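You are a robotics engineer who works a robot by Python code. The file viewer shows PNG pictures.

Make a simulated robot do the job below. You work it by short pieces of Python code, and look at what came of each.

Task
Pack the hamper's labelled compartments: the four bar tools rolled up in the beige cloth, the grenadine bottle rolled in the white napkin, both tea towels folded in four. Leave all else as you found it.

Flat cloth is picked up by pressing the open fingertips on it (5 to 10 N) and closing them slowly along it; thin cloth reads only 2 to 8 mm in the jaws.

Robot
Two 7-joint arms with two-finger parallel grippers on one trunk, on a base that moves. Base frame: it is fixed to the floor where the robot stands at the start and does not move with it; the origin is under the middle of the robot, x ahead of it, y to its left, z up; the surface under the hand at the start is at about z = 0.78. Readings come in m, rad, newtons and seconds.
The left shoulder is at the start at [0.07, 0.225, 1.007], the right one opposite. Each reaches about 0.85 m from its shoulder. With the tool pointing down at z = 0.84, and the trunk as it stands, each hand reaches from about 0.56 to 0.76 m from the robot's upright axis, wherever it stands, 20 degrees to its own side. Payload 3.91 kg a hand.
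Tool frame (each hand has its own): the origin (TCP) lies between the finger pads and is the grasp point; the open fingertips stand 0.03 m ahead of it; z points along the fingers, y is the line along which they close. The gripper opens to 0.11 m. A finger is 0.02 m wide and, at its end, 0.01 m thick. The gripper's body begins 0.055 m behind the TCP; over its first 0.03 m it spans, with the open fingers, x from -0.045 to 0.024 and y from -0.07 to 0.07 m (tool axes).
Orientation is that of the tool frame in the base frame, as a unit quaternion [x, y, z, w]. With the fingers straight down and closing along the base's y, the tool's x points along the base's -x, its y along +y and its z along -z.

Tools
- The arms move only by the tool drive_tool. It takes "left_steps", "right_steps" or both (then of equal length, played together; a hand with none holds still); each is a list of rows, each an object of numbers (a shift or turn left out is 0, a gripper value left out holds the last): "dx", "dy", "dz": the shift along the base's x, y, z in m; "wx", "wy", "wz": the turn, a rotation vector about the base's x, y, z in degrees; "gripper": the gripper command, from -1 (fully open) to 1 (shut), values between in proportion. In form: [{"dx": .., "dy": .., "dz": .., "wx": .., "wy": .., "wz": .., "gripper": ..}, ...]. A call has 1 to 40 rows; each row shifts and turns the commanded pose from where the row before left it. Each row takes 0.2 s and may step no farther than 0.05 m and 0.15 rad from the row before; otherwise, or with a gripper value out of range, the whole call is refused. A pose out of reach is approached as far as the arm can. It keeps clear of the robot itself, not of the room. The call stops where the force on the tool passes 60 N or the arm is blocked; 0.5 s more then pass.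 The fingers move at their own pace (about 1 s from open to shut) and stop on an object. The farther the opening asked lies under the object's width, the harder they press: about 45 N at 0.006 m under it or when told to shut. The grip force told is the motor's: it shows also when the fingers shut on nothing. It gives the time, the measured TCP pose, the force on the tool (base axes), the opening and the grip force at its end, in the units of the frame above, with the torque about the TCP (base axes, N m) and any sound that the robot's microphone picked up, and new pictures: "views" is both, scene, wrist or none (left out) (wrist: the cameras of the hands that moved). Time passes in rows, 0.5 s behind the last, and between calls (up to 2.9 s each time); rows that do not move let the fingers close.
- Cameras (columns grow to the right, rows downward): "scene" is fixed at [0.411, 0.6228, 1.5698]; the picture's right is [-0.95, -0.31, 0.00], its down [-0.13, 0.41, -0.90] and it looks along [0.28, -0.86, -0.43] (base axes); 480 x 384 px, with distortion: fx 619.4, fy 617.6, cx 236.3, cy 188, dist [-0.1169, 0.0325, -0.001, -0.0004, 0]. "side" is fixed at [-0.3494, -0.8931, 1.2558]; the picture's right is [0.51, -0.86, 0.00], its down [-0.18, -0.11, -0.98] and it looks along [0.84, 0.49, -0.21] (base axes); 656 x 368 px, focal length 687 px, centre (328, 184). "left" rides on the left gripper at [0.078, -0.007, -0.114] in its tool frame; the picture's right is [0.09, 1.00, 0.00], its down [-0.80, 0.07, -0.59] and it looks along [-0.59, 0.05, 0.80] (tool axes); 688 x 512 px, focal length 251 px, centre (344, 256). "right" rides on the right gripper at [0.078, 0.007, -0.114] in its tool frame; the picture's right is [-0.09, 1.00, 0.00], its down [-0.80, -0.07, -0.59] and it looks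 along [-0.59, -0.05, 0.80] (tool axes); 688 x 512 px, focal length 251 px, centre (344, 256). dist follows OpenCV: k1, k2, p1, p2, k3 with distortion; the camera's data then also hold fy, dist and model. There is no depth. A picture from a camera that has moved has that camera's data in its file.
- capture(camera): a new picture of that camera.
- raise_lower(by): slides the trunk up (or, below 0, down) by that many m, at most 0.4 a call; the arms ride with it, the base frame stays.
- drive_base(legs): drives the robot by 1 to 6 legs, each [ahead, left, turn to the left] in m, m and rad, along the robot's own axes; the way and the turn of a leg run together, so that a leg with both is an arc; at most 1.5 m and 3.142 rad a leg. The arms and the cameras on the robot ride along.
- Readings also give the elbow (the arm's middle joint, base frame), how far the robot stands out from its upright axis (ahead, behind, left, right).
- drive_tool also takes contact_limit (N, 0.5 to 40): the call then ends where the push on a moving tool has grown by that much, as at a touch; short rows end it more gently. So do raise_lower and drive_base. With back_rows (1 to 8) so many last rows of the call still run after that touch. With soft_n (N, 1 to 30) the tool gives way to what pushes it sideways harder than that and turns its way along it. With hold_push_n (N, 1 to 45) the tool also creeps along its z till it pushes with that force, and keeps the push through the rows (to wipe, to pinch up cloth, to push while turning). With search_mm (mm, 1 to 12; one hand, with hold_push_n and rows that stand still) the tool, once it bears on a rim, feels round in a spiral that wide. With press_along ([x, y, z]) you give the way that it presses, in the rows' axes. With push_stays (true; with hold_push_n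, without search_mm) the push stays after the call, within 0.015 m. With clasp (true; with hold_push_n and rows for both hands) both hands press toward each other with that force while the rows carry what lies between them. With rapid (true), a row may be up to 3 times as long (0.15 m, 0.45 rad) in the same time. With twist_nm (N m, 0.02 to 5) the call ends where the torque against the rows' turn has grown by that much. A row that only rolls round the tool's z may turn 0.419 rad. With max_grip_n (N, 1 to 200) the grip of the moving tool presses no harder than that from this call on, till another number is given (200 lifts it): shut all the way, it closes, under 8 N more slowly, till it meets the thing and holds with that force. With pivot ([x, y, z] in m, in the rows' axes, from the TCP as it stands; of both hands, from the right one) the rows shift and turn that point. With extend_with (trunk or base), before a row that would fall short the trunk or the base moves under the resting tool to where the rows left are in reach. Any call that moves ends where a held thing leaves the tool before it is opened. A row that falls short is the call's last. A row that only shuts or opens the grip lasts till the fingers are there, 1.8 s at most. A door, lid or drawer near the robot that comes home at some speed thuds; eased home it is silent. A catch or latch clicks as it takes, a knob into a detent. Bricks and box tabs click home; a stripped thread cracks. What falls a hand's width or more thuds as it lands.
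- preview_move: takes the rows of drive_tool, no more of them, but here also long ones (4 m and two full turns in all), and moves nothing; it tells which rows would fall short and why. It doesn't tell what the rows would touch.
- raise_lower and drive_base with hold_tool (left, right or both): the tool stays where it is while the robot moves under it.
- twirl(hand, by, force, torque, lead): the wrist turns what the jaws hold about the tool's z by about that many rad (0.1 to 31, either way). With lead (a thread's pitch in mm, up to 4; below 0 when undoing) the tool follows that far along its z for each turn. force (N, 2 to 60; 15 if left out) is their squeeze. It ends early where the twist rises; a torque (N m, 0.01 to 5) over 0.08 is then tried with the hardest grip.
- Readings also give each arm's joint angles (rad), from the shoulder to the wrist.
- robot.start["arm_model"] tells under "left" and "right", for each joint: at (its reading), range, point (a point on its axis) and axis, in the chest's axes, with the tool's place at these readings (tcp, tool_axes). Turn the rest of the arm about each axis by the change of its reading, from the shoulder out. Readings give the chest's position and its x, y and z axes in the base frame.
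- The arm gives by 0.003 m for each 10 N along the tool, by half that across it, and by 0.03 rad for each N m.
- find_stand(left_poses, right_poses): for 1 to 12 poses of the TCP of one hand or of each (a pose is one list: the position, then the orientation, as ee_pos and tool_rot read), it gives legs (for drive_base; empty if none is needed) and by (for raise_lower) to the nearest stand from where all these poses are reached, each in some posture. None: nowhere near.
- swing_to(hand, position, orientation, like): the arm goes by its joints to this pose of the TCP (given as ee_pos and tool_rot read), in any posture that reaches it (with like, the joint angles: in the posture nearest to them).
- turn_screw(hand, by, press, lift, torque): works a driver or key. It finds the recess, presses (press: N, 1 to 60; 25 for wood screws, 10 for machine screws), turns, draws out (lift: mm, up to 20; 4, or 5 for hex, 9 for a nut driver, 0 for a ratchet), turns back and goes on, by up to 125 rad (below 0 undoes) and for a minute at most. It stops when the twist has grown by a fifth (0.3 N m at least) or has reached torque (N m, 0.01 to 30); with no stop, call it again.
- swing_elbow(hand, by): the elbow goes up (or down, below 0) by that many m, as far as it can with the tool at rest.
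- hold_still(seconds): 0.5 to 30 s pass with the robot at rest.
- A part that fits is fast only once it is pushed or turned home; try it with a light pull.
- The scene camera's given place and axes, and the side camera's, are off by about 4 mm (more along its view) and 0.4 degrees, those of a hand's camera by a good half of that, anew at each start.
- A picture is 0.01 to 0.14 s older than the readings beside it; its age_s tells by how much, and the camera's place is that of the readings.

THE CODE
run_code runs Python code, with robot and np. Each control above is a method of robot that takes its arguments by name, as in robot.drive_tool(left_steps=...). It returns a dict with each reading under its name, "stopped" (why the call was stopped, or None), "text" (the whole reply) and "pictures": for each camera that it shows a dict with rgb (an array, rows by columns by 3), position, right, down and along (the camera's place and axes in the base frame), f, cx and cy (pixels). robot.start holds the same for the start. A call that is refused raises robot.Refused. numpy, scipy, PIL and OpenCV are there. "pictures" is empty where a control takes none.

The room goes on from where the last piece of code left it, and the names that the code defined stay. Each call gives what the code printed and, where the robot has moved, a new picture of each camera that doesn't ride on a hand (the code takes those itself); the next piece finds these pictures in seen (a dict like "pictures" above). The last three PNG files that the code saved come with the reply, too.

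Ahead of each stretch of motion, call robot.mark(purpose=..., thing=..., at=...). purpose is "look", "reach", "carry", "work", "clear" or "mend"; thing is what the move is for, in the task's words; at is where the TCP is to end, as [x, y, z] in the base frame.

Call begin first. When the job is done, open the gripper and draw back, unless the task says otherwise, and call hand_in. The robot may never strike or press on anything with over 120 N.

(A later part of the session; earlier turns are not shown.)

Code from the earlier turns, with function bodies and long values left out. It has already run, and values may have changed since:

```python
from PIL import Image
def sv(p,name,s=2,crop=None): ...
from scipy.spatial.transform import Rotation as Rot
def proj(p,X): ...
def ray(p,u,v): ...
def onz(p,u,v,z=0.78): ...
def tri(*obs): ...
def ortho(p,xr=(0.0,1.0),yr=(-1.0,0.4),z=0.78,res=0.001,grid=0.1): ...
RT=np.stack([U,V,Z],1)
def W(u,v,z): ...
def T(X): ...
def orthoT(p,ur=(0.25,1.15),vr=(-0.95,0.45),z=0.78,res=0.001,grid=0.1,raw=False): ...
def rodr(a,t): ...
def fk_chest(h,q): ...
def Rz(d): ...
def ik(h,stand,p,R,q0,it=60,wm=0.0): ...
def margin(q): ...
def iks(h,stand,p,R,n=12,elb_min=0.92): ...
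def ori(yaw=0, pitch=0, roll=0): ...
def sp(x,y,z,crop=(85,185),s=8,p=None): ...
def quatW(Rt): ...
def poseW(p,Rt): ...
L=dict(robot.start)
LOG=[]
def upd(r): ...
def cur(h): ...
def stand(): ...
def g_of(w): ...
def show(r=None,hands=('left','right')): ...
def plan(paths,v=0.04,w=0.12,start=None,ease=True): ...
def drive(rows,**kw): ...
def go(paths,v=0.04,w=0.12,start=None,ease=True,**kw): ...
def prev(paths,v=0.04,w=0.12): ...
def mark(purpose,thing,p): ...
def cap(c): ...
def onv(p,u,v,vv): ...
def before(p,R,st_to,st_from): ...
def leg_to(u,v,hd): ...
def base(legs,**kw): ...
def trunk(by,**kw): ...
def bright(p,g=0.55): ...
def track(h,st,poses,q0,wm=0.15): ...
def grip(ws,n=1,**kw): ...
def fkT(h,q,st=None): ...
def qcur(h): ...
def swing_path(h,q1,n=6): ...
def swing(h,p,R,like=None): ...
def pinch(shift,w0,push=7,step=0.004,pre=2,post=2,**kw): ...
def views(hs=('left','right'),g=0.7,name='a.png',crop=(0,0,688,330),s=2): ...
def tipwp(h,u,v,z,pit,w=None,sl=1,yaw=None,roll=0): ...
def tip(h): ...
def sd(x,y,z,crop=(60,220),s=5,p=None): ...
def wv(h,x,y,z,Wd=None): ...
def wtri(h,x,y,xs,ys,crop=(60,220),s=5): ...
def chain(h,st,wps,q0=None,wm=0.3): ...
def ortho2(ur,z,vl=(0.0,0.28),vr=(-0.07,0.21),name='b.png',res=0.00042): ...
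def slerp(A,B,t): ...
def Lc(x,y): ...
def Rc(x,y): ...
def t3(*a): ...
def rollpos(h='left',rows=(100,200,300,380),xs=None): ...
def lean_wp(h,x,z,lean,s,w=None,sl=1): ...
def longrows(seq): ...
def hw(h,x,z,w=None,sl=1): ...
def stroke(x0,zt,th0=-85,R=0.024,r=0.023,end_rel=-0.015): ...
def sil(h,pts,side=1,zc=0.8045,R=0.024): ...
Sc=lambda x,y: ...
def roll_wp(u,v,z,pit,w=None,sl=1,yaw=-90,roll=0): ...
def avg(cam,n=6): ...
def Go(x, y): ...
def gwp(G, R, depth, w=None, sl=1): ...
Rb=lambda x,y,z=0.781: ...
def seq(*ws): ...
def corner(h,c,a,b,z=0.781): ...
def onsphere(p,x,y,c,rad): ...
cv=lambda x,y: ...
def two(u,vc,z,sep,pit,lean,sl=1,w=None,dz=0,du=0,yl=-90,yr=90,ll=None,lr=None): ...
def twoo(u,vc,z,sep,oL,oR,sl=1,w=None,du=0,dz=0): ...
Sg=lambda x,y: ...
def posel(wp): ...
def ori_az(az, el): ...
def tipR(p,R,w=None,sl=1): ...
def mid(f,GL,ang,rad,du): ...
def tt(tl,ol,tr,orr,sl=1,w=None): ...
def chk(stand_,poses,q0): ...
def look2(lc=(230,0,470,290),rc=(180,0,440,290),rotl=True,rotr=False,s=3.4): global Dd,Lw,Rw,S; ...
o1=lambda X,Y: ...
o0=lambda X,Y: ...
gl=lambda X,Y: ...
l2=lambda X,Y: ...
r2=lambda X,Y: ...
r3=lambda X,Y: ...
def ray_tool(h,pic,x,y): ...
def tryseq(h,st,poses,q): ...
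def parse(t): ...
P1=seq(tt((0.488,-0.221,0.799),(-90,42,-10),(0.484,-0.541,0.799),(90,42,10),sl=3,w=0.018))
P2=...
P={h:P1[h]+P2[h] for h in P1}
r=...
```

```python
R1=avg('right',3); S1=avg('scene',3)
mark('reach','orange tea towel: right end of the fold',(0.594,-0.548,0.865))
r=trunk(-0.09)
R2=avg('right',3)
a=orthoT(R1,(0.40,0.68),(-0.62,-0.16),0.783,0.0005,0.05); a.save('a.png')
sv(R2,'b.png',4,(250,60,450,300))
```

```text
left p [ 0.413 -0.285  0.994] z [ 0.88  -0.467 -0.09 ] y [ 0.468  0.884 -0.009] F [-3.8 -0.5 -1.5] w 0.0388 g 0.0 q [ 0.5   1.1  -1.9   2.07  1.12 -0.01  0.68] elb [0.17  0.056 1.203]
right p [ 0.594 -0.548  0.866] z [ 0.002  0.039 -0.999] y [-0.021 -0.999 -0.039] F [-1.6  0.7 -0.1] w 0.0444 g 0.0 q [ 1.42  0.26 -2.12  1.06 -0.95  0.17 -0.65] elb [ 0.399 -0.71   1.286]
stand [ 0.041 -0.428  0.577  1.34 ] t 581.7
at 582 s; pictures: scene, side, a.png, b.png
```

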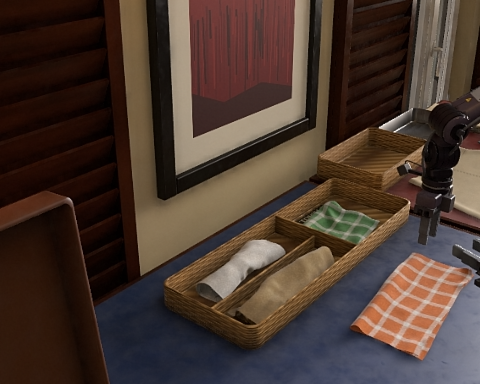

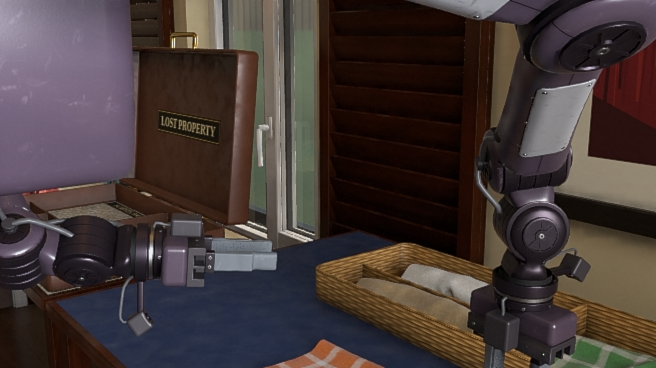

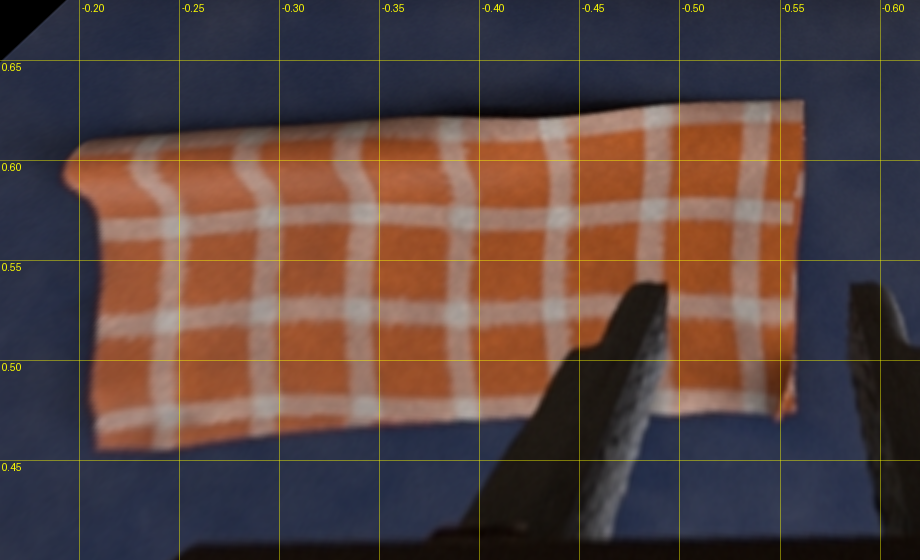

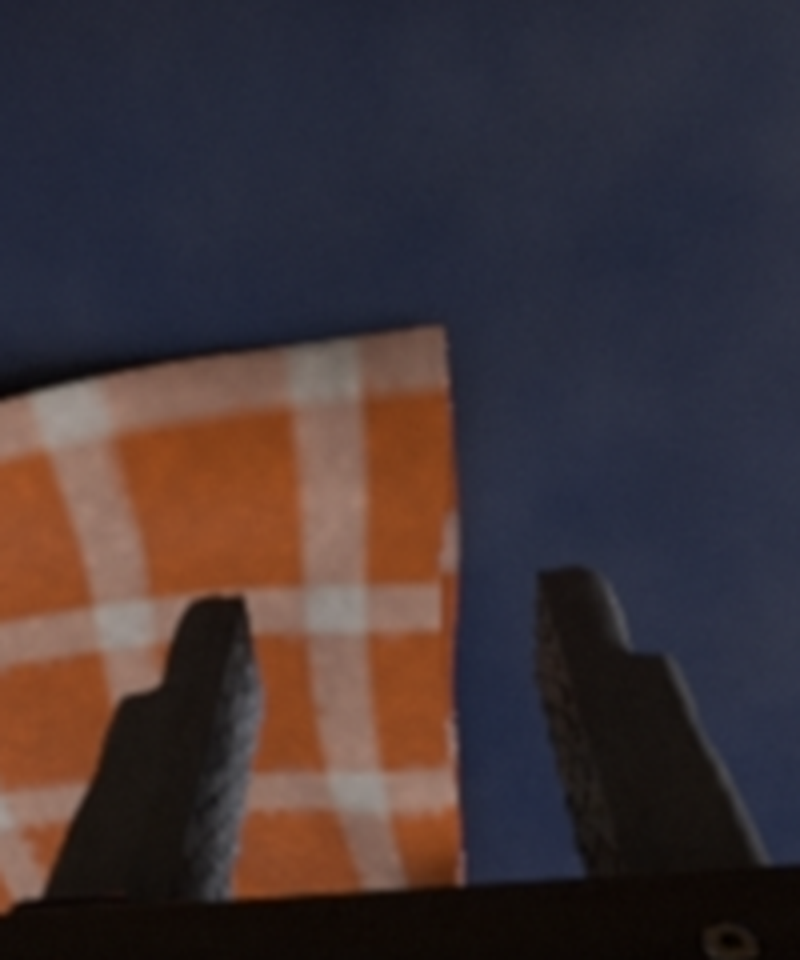

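```python
print(t3((R1,360,121.5),(R2,361,141.25)))
print(T(onz(R2,361,141.25,0.785)),T(onz(R2,250+458/4,60+560/4,0.782)))
```

```text
(array([ 0.629, -0.561,  0.78 ]), array([0., 0.]))
[ 0.63  -0.561  0.785] [ 0.584 -0.561  0.782]
at 582 s; pictures: none, as the robot has not moved
```

```python
P={'right':[tipR((0.611,-0.5425,0.803),ori(180,0,3),0.044,1.5),tipR((0.611,-0.5425,0.7848),ori(180,0,3),0.044,4)]}
r=prev(P)
if 'fall short' not in r['text']:
    mark('reach','orange tea towel: right end of the fold',(0.611,-0.544,0.815))
    r=go(P)
    Wv=views(hs=('right',),crop=(200,60,500,300),s=4)
```

```text
rows 6
every row is in reach
right p [ 0.61  -0.545  0.814] z [-0.001  0.051 -0.999] y [-0.001 -0.999 -0.051] F [-1.9 -0.1  0.6] w 0.0444 g 0.0 q [ 1.28  0.11 -2.18  0.74 -0.87  0.27 -0.75] elb [ 0.393 -0.667  1.244]
stand [ 0.042 -0.428  0.577  1.34 ] t 583.6
  >> right joints allow a turn about the tool's z of: [6.283, -2.443]
at 584 s; pictures: scene, side, a.png
```

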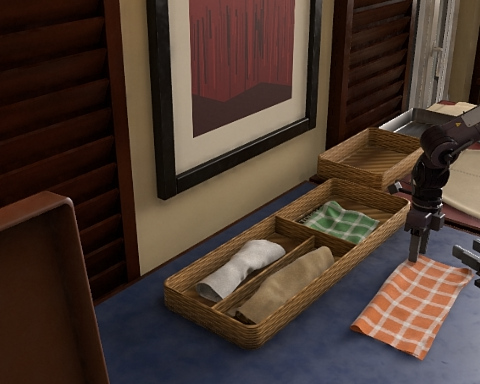

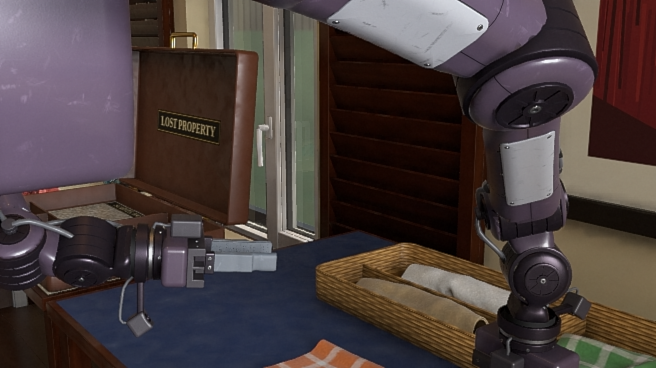

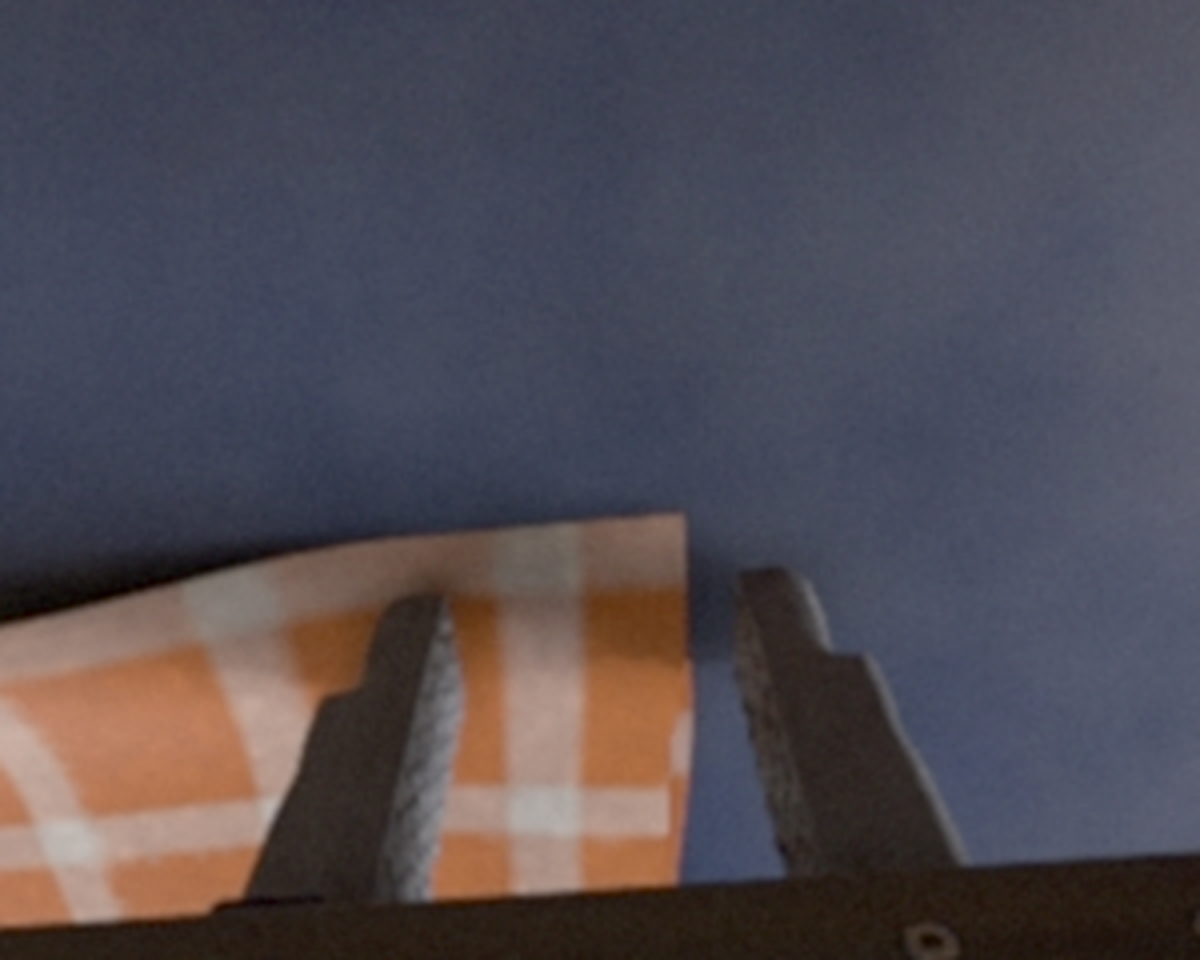

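```python
mark('work','orange tea towel: pinch the fold',(0.611,-0.528,0.812))
r=pinch({'right':[0,0.016,0]},0.044)
Wv=views(hs=('right',),crop=(200,60,500,300),s=4)
```

```text
right p [ 0.612 -0.53   0.811] z [ 0.001  0.053 -0.999] y [-0.003 -0.999 -0.053] F [-2.  -2.6  6.9] w 0.0059 g 25.5 q [ 1.26  0.06 -2.18  0.67 -0.87  0.29 -0.74] elb [ 0.391 -0.651  1.238]
stand [ 0.041 -0.428  0.577  1.34 ] t 586.4
  >> right joints allow a turn about the tool's z of: [6.283, -2.443]
at 586 s; pictures: scene, side, a.png
```

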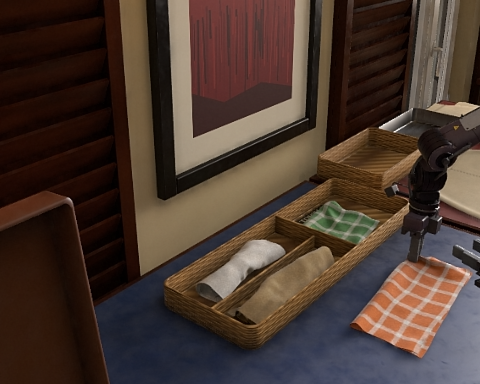

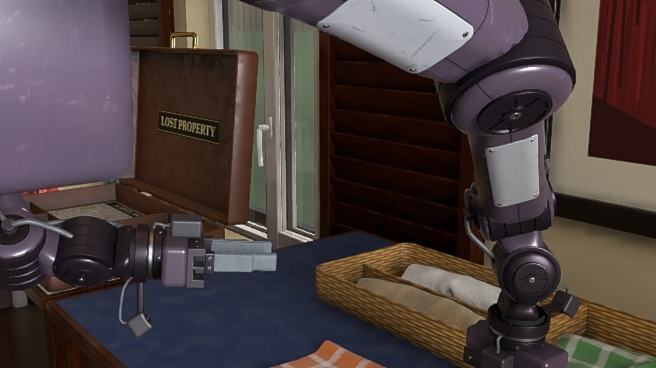

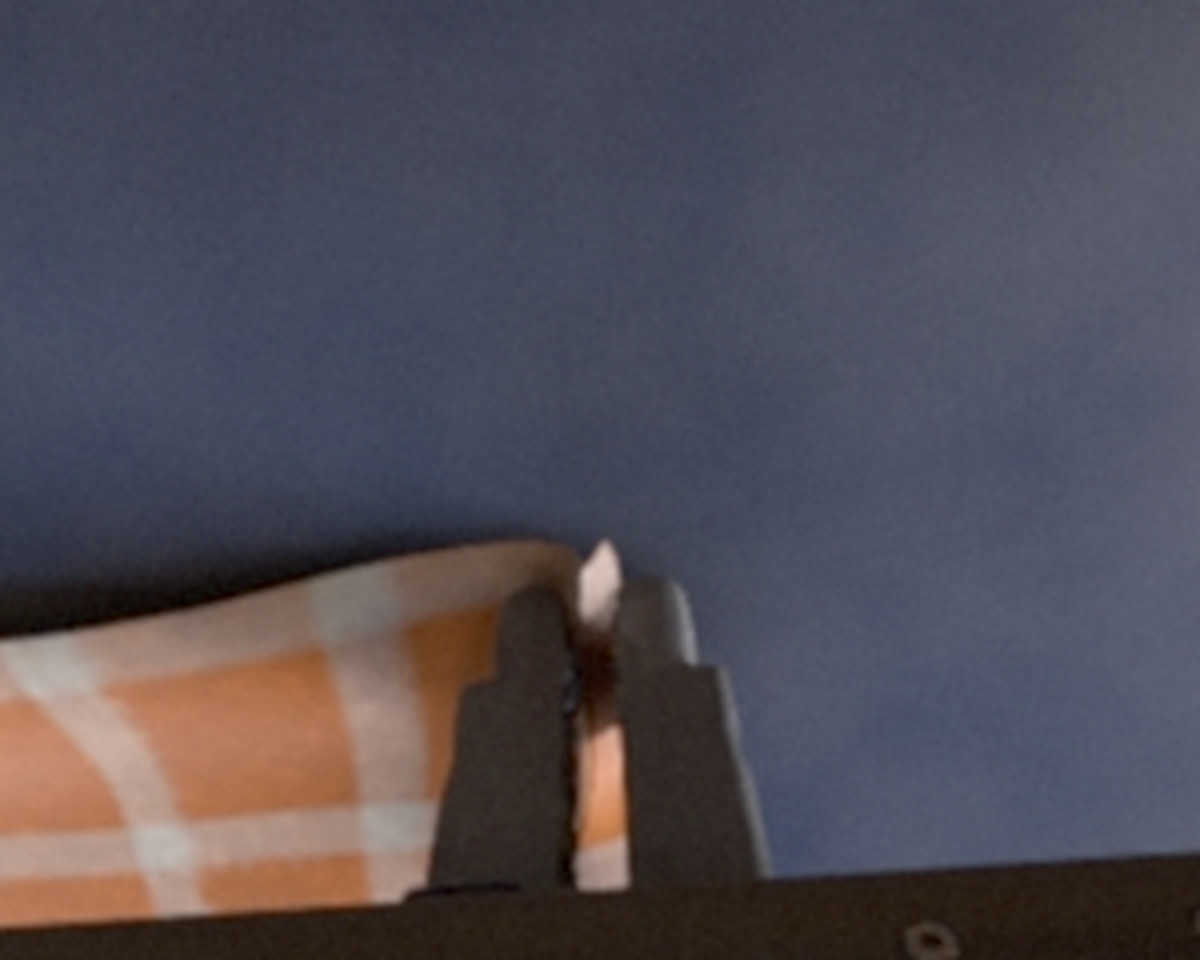

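```python
lw=tip('left'); Rl=cur('left')[1]
P={'right':[tipR((0.611,-0.520,0.84),ori(178,0,3),None,1.6),tipR((0.606,-0.49,0.97),ori(162,7,6),None,1.3),tipR((0.60,-0.475,1.10),ori(122,20,10),None,1.3),tipR((0.60,-0.475,1.18),ori(90,28,12),None,1.3)],
   'left':[tipR(lw,Rl),tipR(lw,Rl),tipR((0.443,-0.32,1.005),ori_az(-28,5),0.045),tipR((0.45,-0.36,1.03),ori_az(-28,4),0.05)]}
r=prev(P)
if 'fall short' not in r['text']:
    mark('carry','orange tea towel',(0.586,-0.48,1.206))
    r=go(P)
    Lw=avg('left',3); Rw=avg('right',3); Dd=avg('side',3); S=avg('scene',3)
    Wv=views(crop=(100,0,600,400),s=2)
```

```text
rows 24
every row is in reach
right p [ 0.585 -0.479  1.204] z [ 0.467  0.182 -0.865] y [-0.884  0.089 -0.458] F [-1.5 -0.  -0.6] w 0.0046 g 44.6 q [ 1.88  0.57 -1.62  1.83 -1.29 -0.13  1.32] elb [ 0.36  -0.797  1.419]
left p [ 0.424 -0.346  1.033] z [ 0.878 -0.473 -0.07 ] y [ 0.474  0.88  -0.   ] F [-5.  -0.8 -0.4] w 0.05 g 0.1 q [ 0.52  0.98 -1.85  2.16  1.11 -0.15  0.52] elb [0.189 0.035 1.178]
stand [ 0.041 -0.428  0.577  1.34 ] t 591.8
  >> left joints allow a turn about the tool's z of: [3.491, -2.443] | right joints allow a turn about the tool's z of: [1.745, -4.712]
at 592 s; pictures: scene, side, a.png
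```

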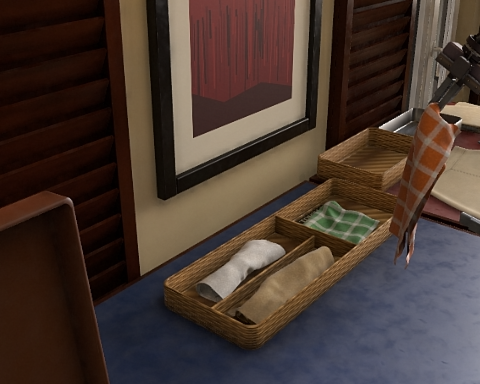

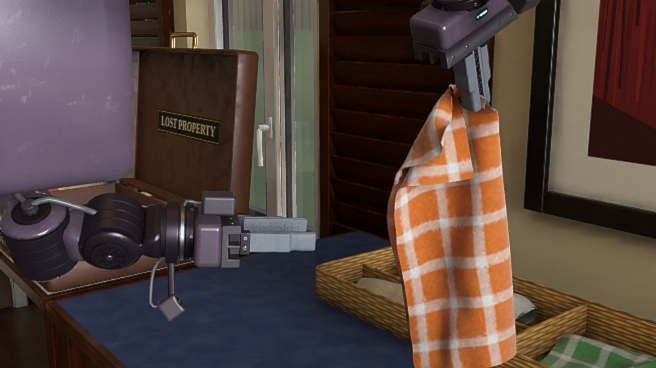

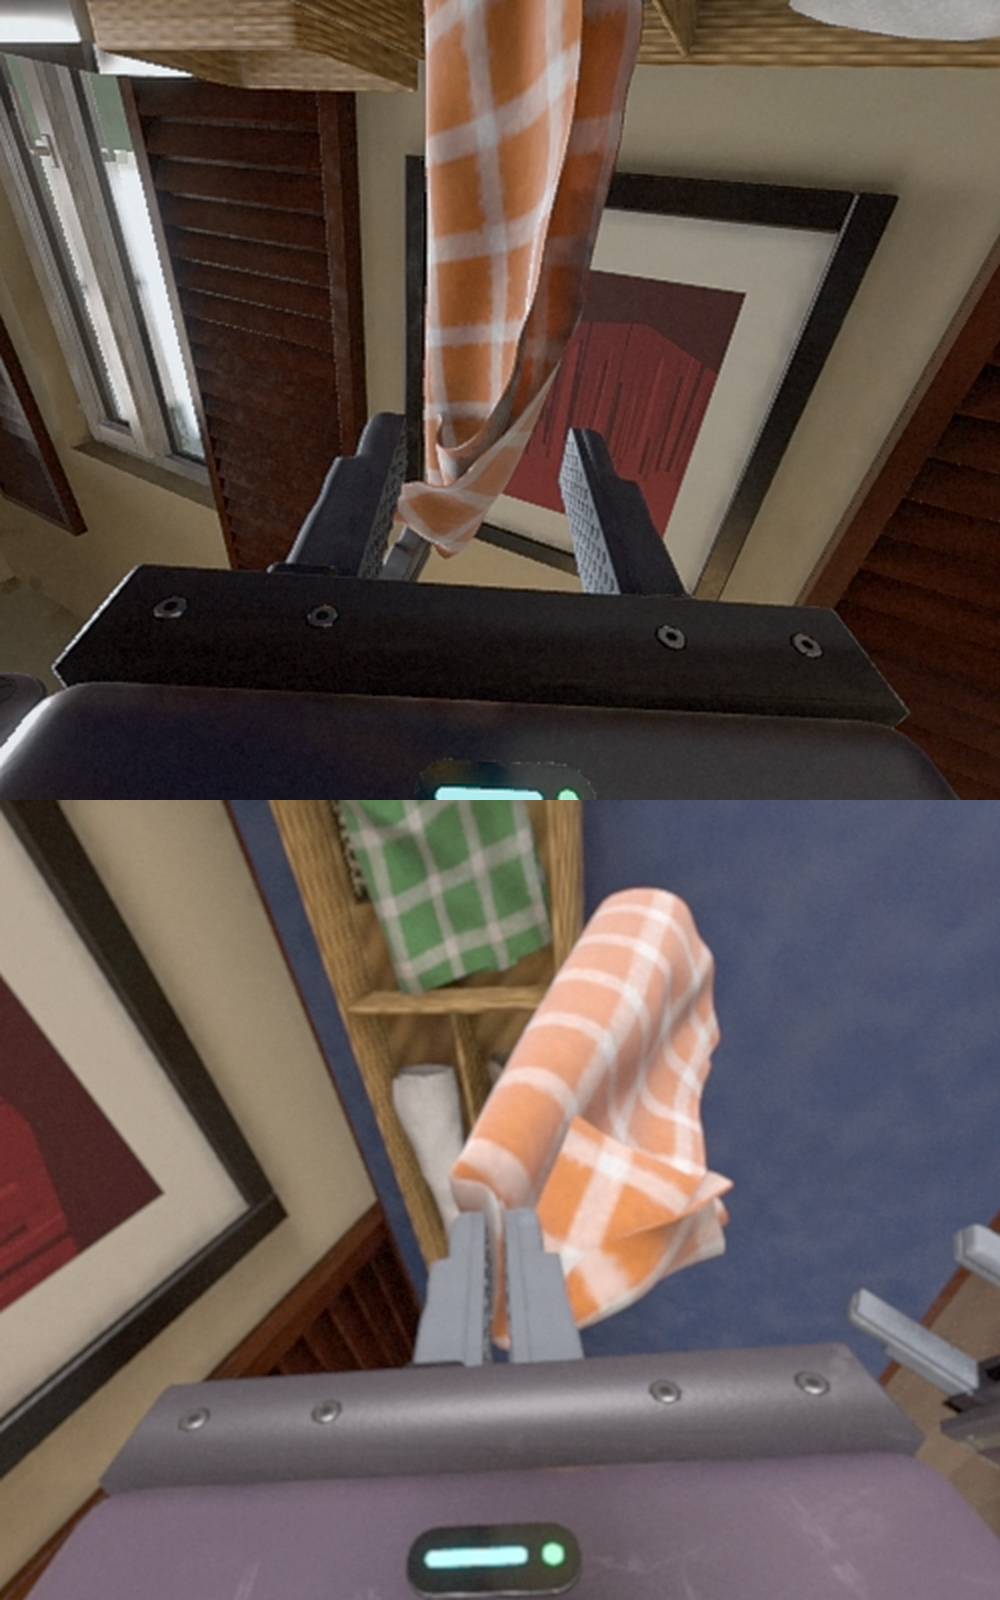

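```python
Lw=avg('left',6); Rw=avg('right',6); Dd=avg('side',6); S=avg('scene',6)
sv(Dd,'a.png',6,(370,70,530,240))
def bz(p,name,s,crop,rot=False,g=0.7):
    im=Image.fromarray(bright(p,g)).crop(crop); im=im.resize((int(im.width*s),int(im.height*s)),Image.LANCZOS)
    if rot: im=im.rotate(180)
    im.save(name)
bz(Lw,'b.png',7,(280,130,420,300),True,0.8)
bz(Rw,'c.png',7,(310,130,480,290),False,1.1)
```

```text
at 593 s; pictures: a.png, b.png, c.png
```

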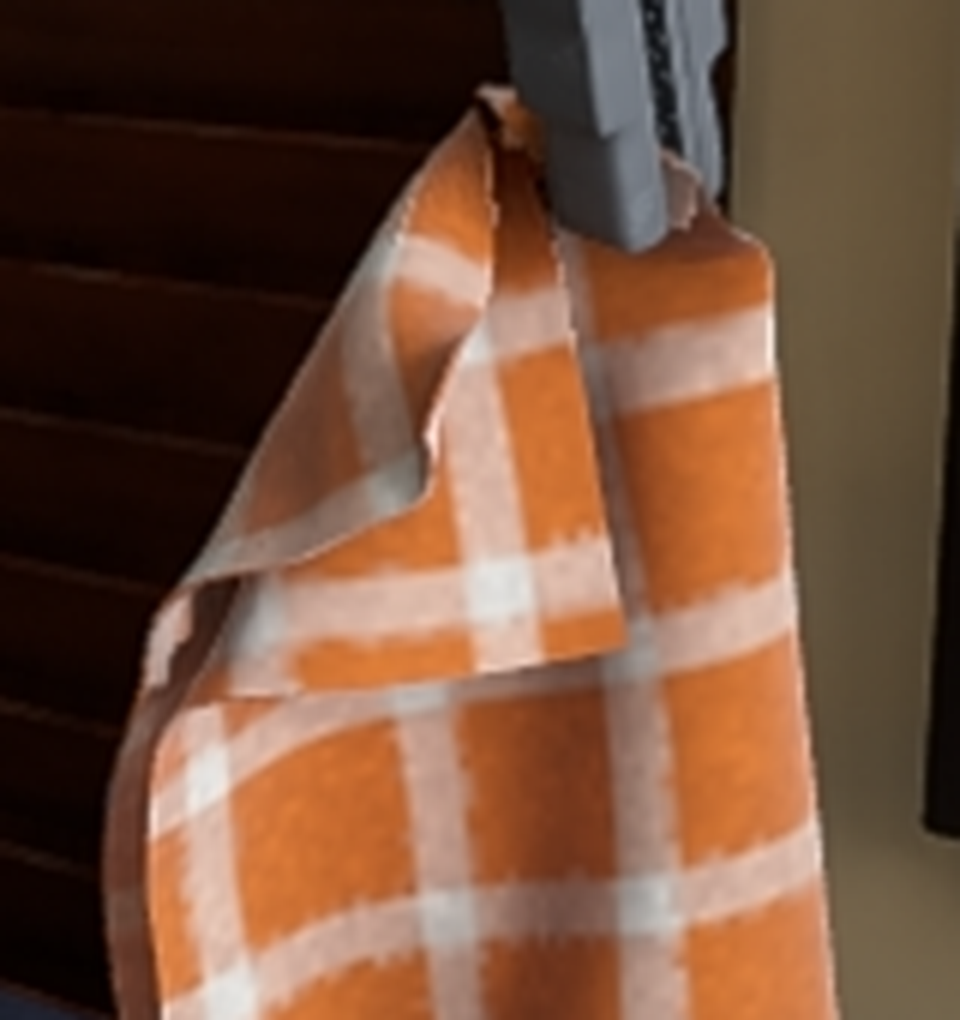

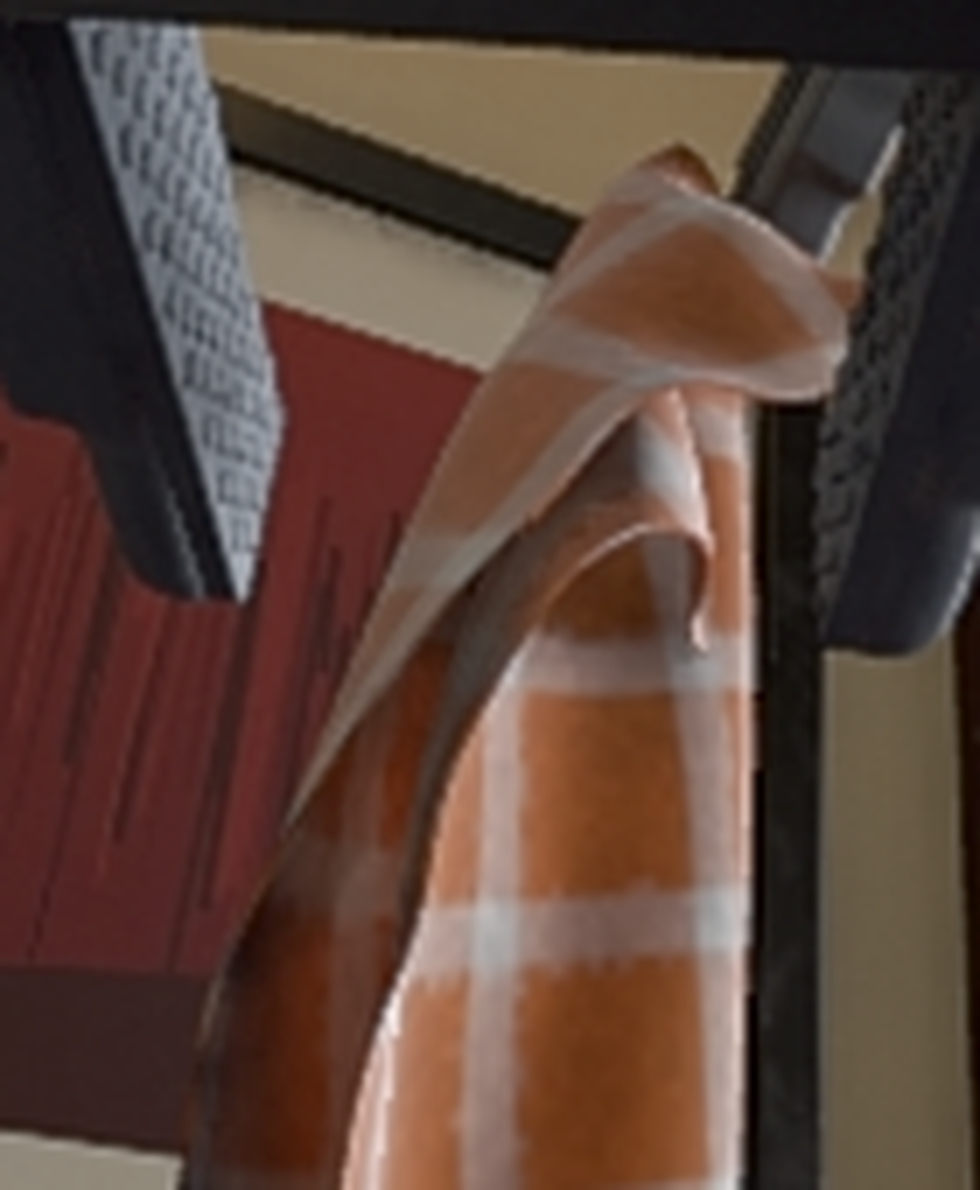

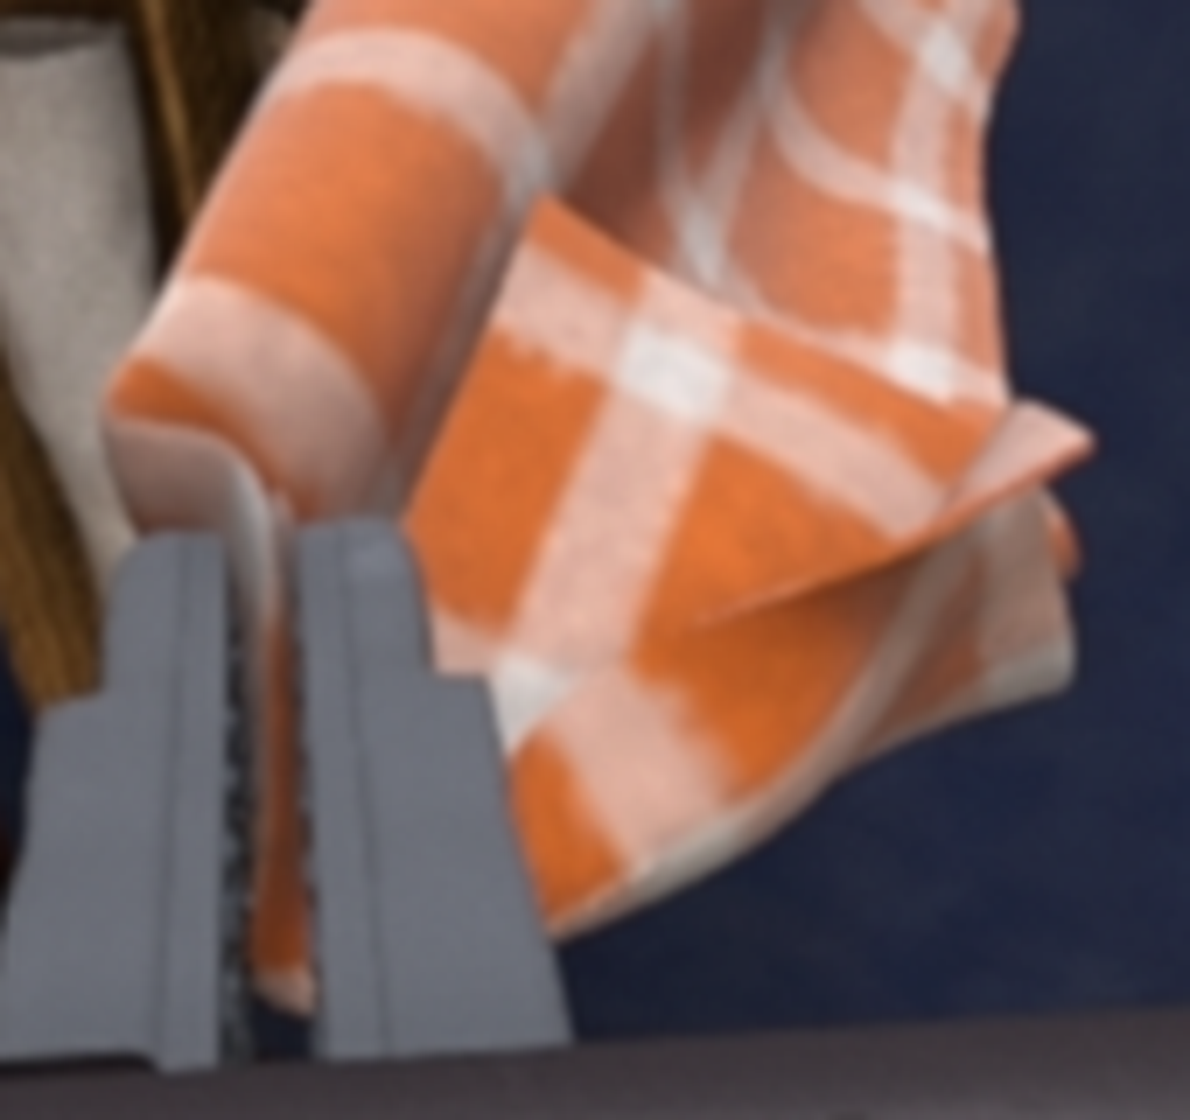

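```python
d_=lambda x,y:(Dd,370+x/6,70+y/6); l_=lambda x,y:(Lw,420-x/7,300-y/7); r_=lambda x,y:(Rw,310+x/7,130+y/7)
print('B corner',t3(d_(625,642),r_(545,197),l_(700,648)))
print('A corner',t3(d_(430,440),r_(1095,440),l_(858,290)))
print('A long edge near corner',t3(d_(425,500),r_(1020,402),l_(815,398)))
print('A apex',t3(d_(190,590),r_(1070,670),l_(640,385)))
print('B apex',t3(d_(195,705),r_(1010,400),l_(640,530)))
print('top', t3(d_(482,92),r_(290,1010),l_(685,148)))
print('B cross', t3(d_(503,597),r_(675,375)))
print(tip('right'))
sv(S,'a.png',5,(370,70,480,280))
```

```text
B corner (array([ 0.599, -0.472,  1.096]), array([0.001, 0.002, 0.002]))
A corner (array([ 0.536, -0.471,  1.142]), array([0.002, 0.007, 0.009]))
A long edge near corner (array([ 0.544, -0.466,  1.126]), array([0.002, 0.006, 0.005]))
A apex (array([ 0.533, -0.419,  1.105]), array([0.   , 0.003, 0.003]))
B apex (array([ 0.541, -0.427,  1.081]), array([0.01 , 0.015, 0.007]))
top (array([ 0.582, -0.449,  1.201]), array([0.005, 0.005, 0.003]))
B cross (array([ 0.581, -0.456,  1.103]), array([0.001, 0.001]))
[ 0.599 -0.474  1.178]
at 593 s; pictures: a.png
```

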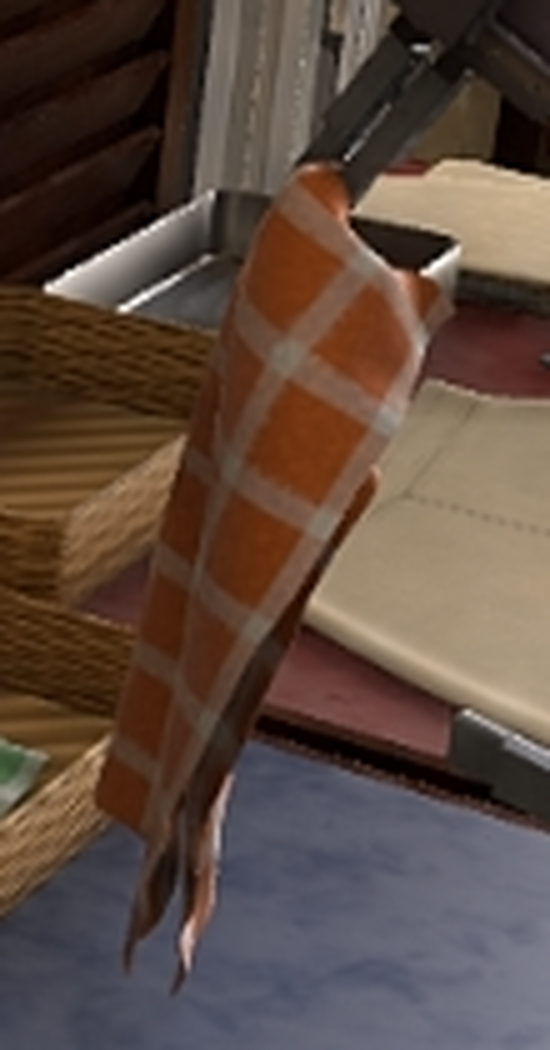

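```python
Rn=Rz(-25)@ori(180,52,0); print(Rn.round(2))
P={'right':[tipR((0.605,-0.478,1.185),slerp(cur('right')[1],Rn,0.5),None,1.2),tipR((0.61,-0.48,1.195),Rn,None,1.2)]}
r=prev(P)
q={h:np.array(L[h+'_joint angles']) for h in ('left','right')}
print(tryseq('right',stand(),P['right'],q['right']))
```

```text
[[ 0.56 -0.42  0.71]
 [-0.26 -0.91 -0.33]
 [ 0.79 -0.   -0.62]]
rows 17
every row is in reach
([np.float64(0.0), np.float64(0.0)], array([ 2.32, -0.07, -2.18,  1.76, -1.34, -0.12,  0.58]))
at 593 s; pictures: scene, side
```

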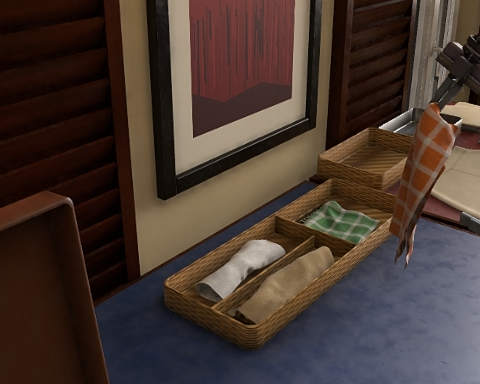

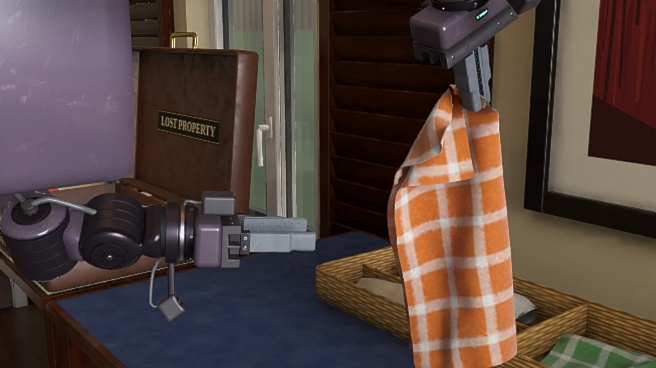

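```python
mark('work','orange tea towel: let the open corners swing out',(0.589,-0.47,1.214))
r=go(P)
Lw=avg('left',5); Rw=avg('right',5); Dd=avg('side',5); S=avg('scene',5)
sv(Dd,'a.png',5,(370,50,550,260))
bz(Lw,'b.png',6,(260,110,420,300),True,0.8)
bz(Rw,'c.png',4,(220,60,480,300),False,1.0)
```

```text
right p [ 0.589 -0.469  1.213] z [ 0.71  -0.332 -0.621] y [-0.425 -0.905 -0.002] F [-3.3  1.  -0.2] w 0.0046 g 45.4 q [ 2.34 -0.08 -2.18  1.77 -1.33 -0.1   0.59] elb [ 0.331 -0.611  1.539]
stand [ 0.041 -0.427  0.577  1.34 ] t 596.6
  >> right joints allow a turn about the tool's z of: [2.443, -1.571]
at 597 s; pictures: scene, side, a.png, b.png, c.png
```

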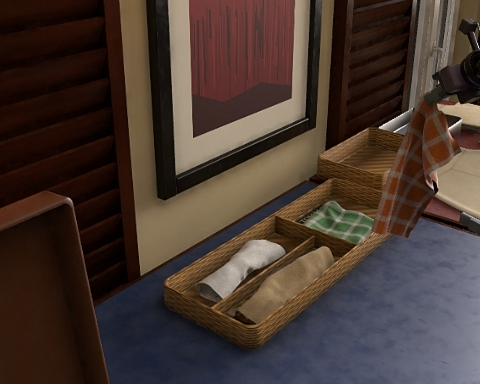

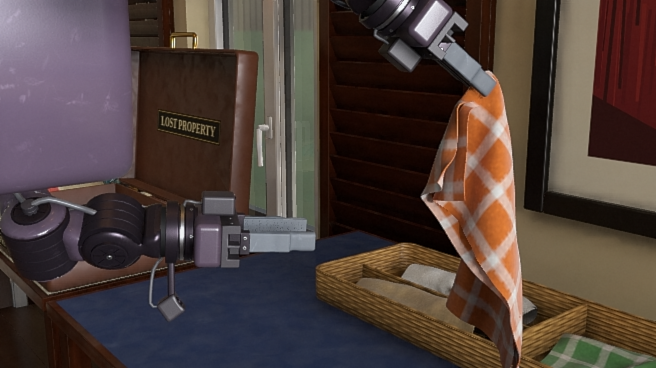

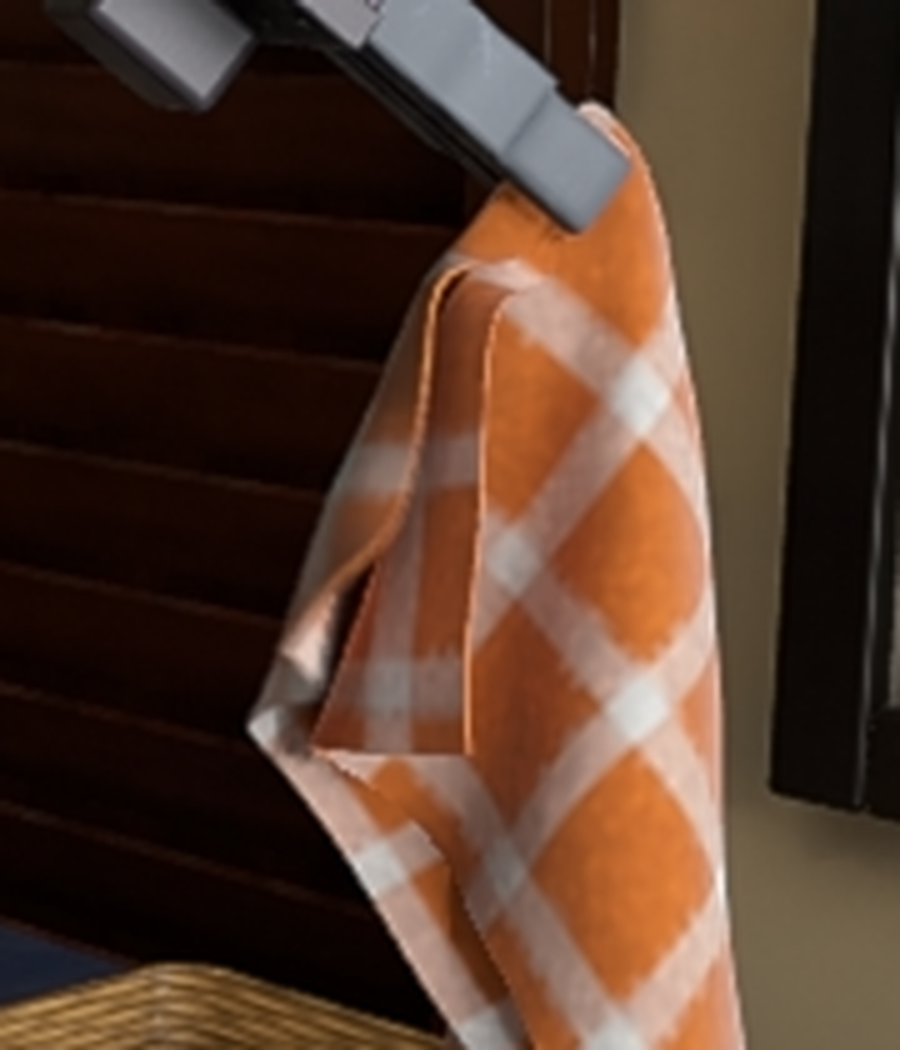

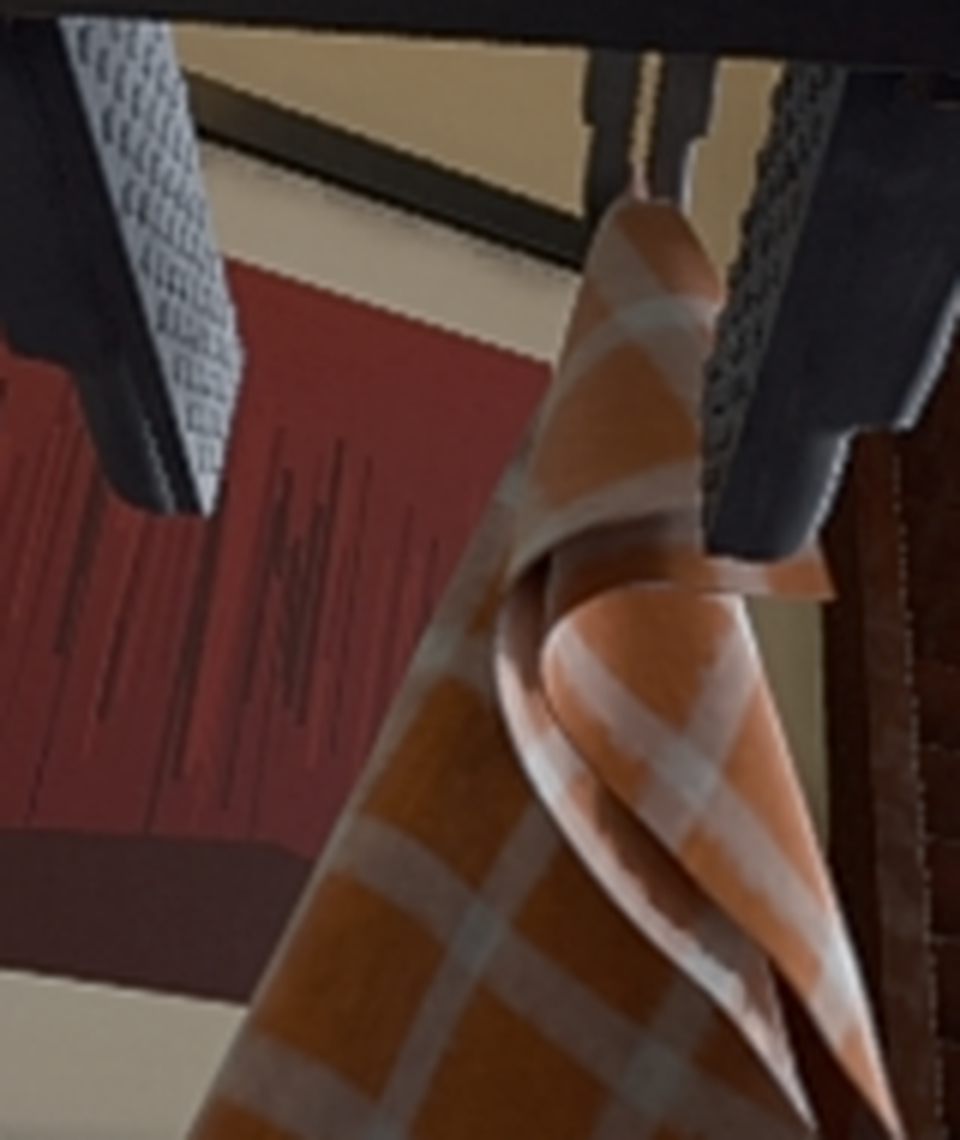

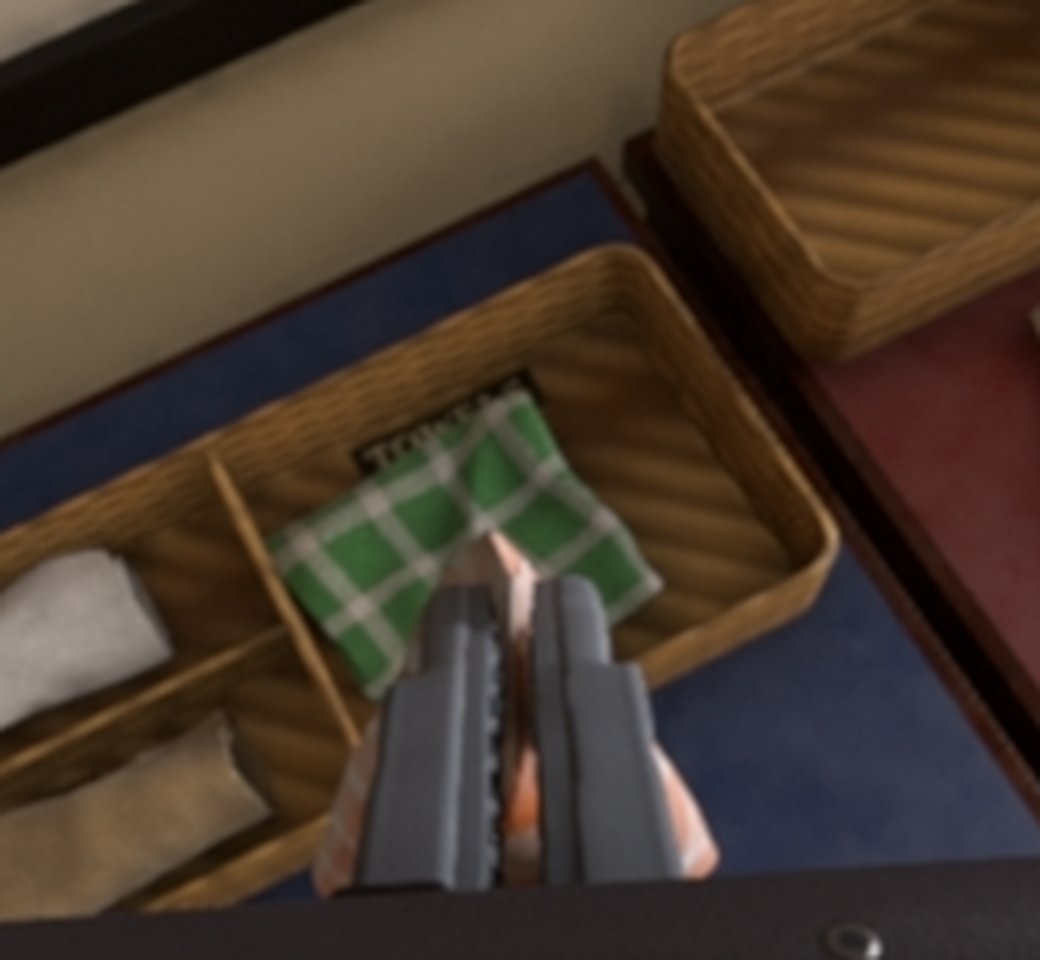

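```python
d_=lambda x,y:(Dd,370+x/5,50+y/5); l_=lambda x,y:(Lw,420-x/6,300-y/6)
print('B corner',t3(d_(470,752),l_(835,598)))
print('B apex',t3(d_(315,750),l_(600,592)))
print('A apex',t3(d_(250,725),l_(510,580)))
sv(S,'a.png',8,(400,80,480,200))
Ln=Lw
bz(Lw,'b.png',10,(260,180,350,270),True,0.6)
sv(Dd,'c.png',12,(410,130,490,220))
q={h:np.array(L[h+'_joint angles']) for h in ('left','right')}
st=stand()
for vv in (-0.35,-0.42,-0.48,-0.56):
    s=''
    for al in (-25,-40,-55,-70,-85):
        qq=q['right']; 
        for a_ in np.linspace(-25,al,4):
            qq,er,_=ik('right',st,*tipR((0.61,vv,1.195),Rz(a_)@ori(180,45,0))[:2],qq,it=60,wm=0.15)
        s+=' %d:%.3f'%(al,er)
    s+='   | left'
    for be in (-10,5,20,35,50):
        qq=q['left']
        for a_ in np.linspace(-28,be,5):
            qq,er,_=ik('left',st,*tipR((0.53,vv,1.09),ori_az(a_,0))[:2],qq,it=60,wm=0.15)
        s+=' %d:%.3f'%(be,er)
    print(vv,s)
```

```text
B corner (array([ 0.549, -0.497,  1.08 ]), array([0., 0.]))
B apex (array([ 0.558, -0.445,  1.07 ]), array([0., 0.]))
A apex (array([ 0.559, -0.425,  1.07 ]), array([0.002, 0.002]))
-0.35  -25:0.000 -40:0.037 -55:0.072 -70:0.103 -85:0.129   | left -10:0.000 5:0.000 20:0.000 35:0.000 50:0.047
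-0.42  -25:0.000 -40:0.000 -55:0.033 -70:0.065 -85:0.092   | left -10:0.000 5:0.000 20:0.000 35:0.026 50:0.084
-0.48  -25:0.000 -40:0.000 -55:0.001 -70:0.034 -85:0.062   | left -10:0.000 5:0.000 20:0.001 35:0.059 50:0.116
-0.56  -25:0.000 -40:0.000 -55:0.000 -70:0.000 -85:0.046   | left -10:0.000 5:0.000 20:0.047 35:0.104 50:0.161
at 597 s; pictures: a.png, b.png, c.png
```

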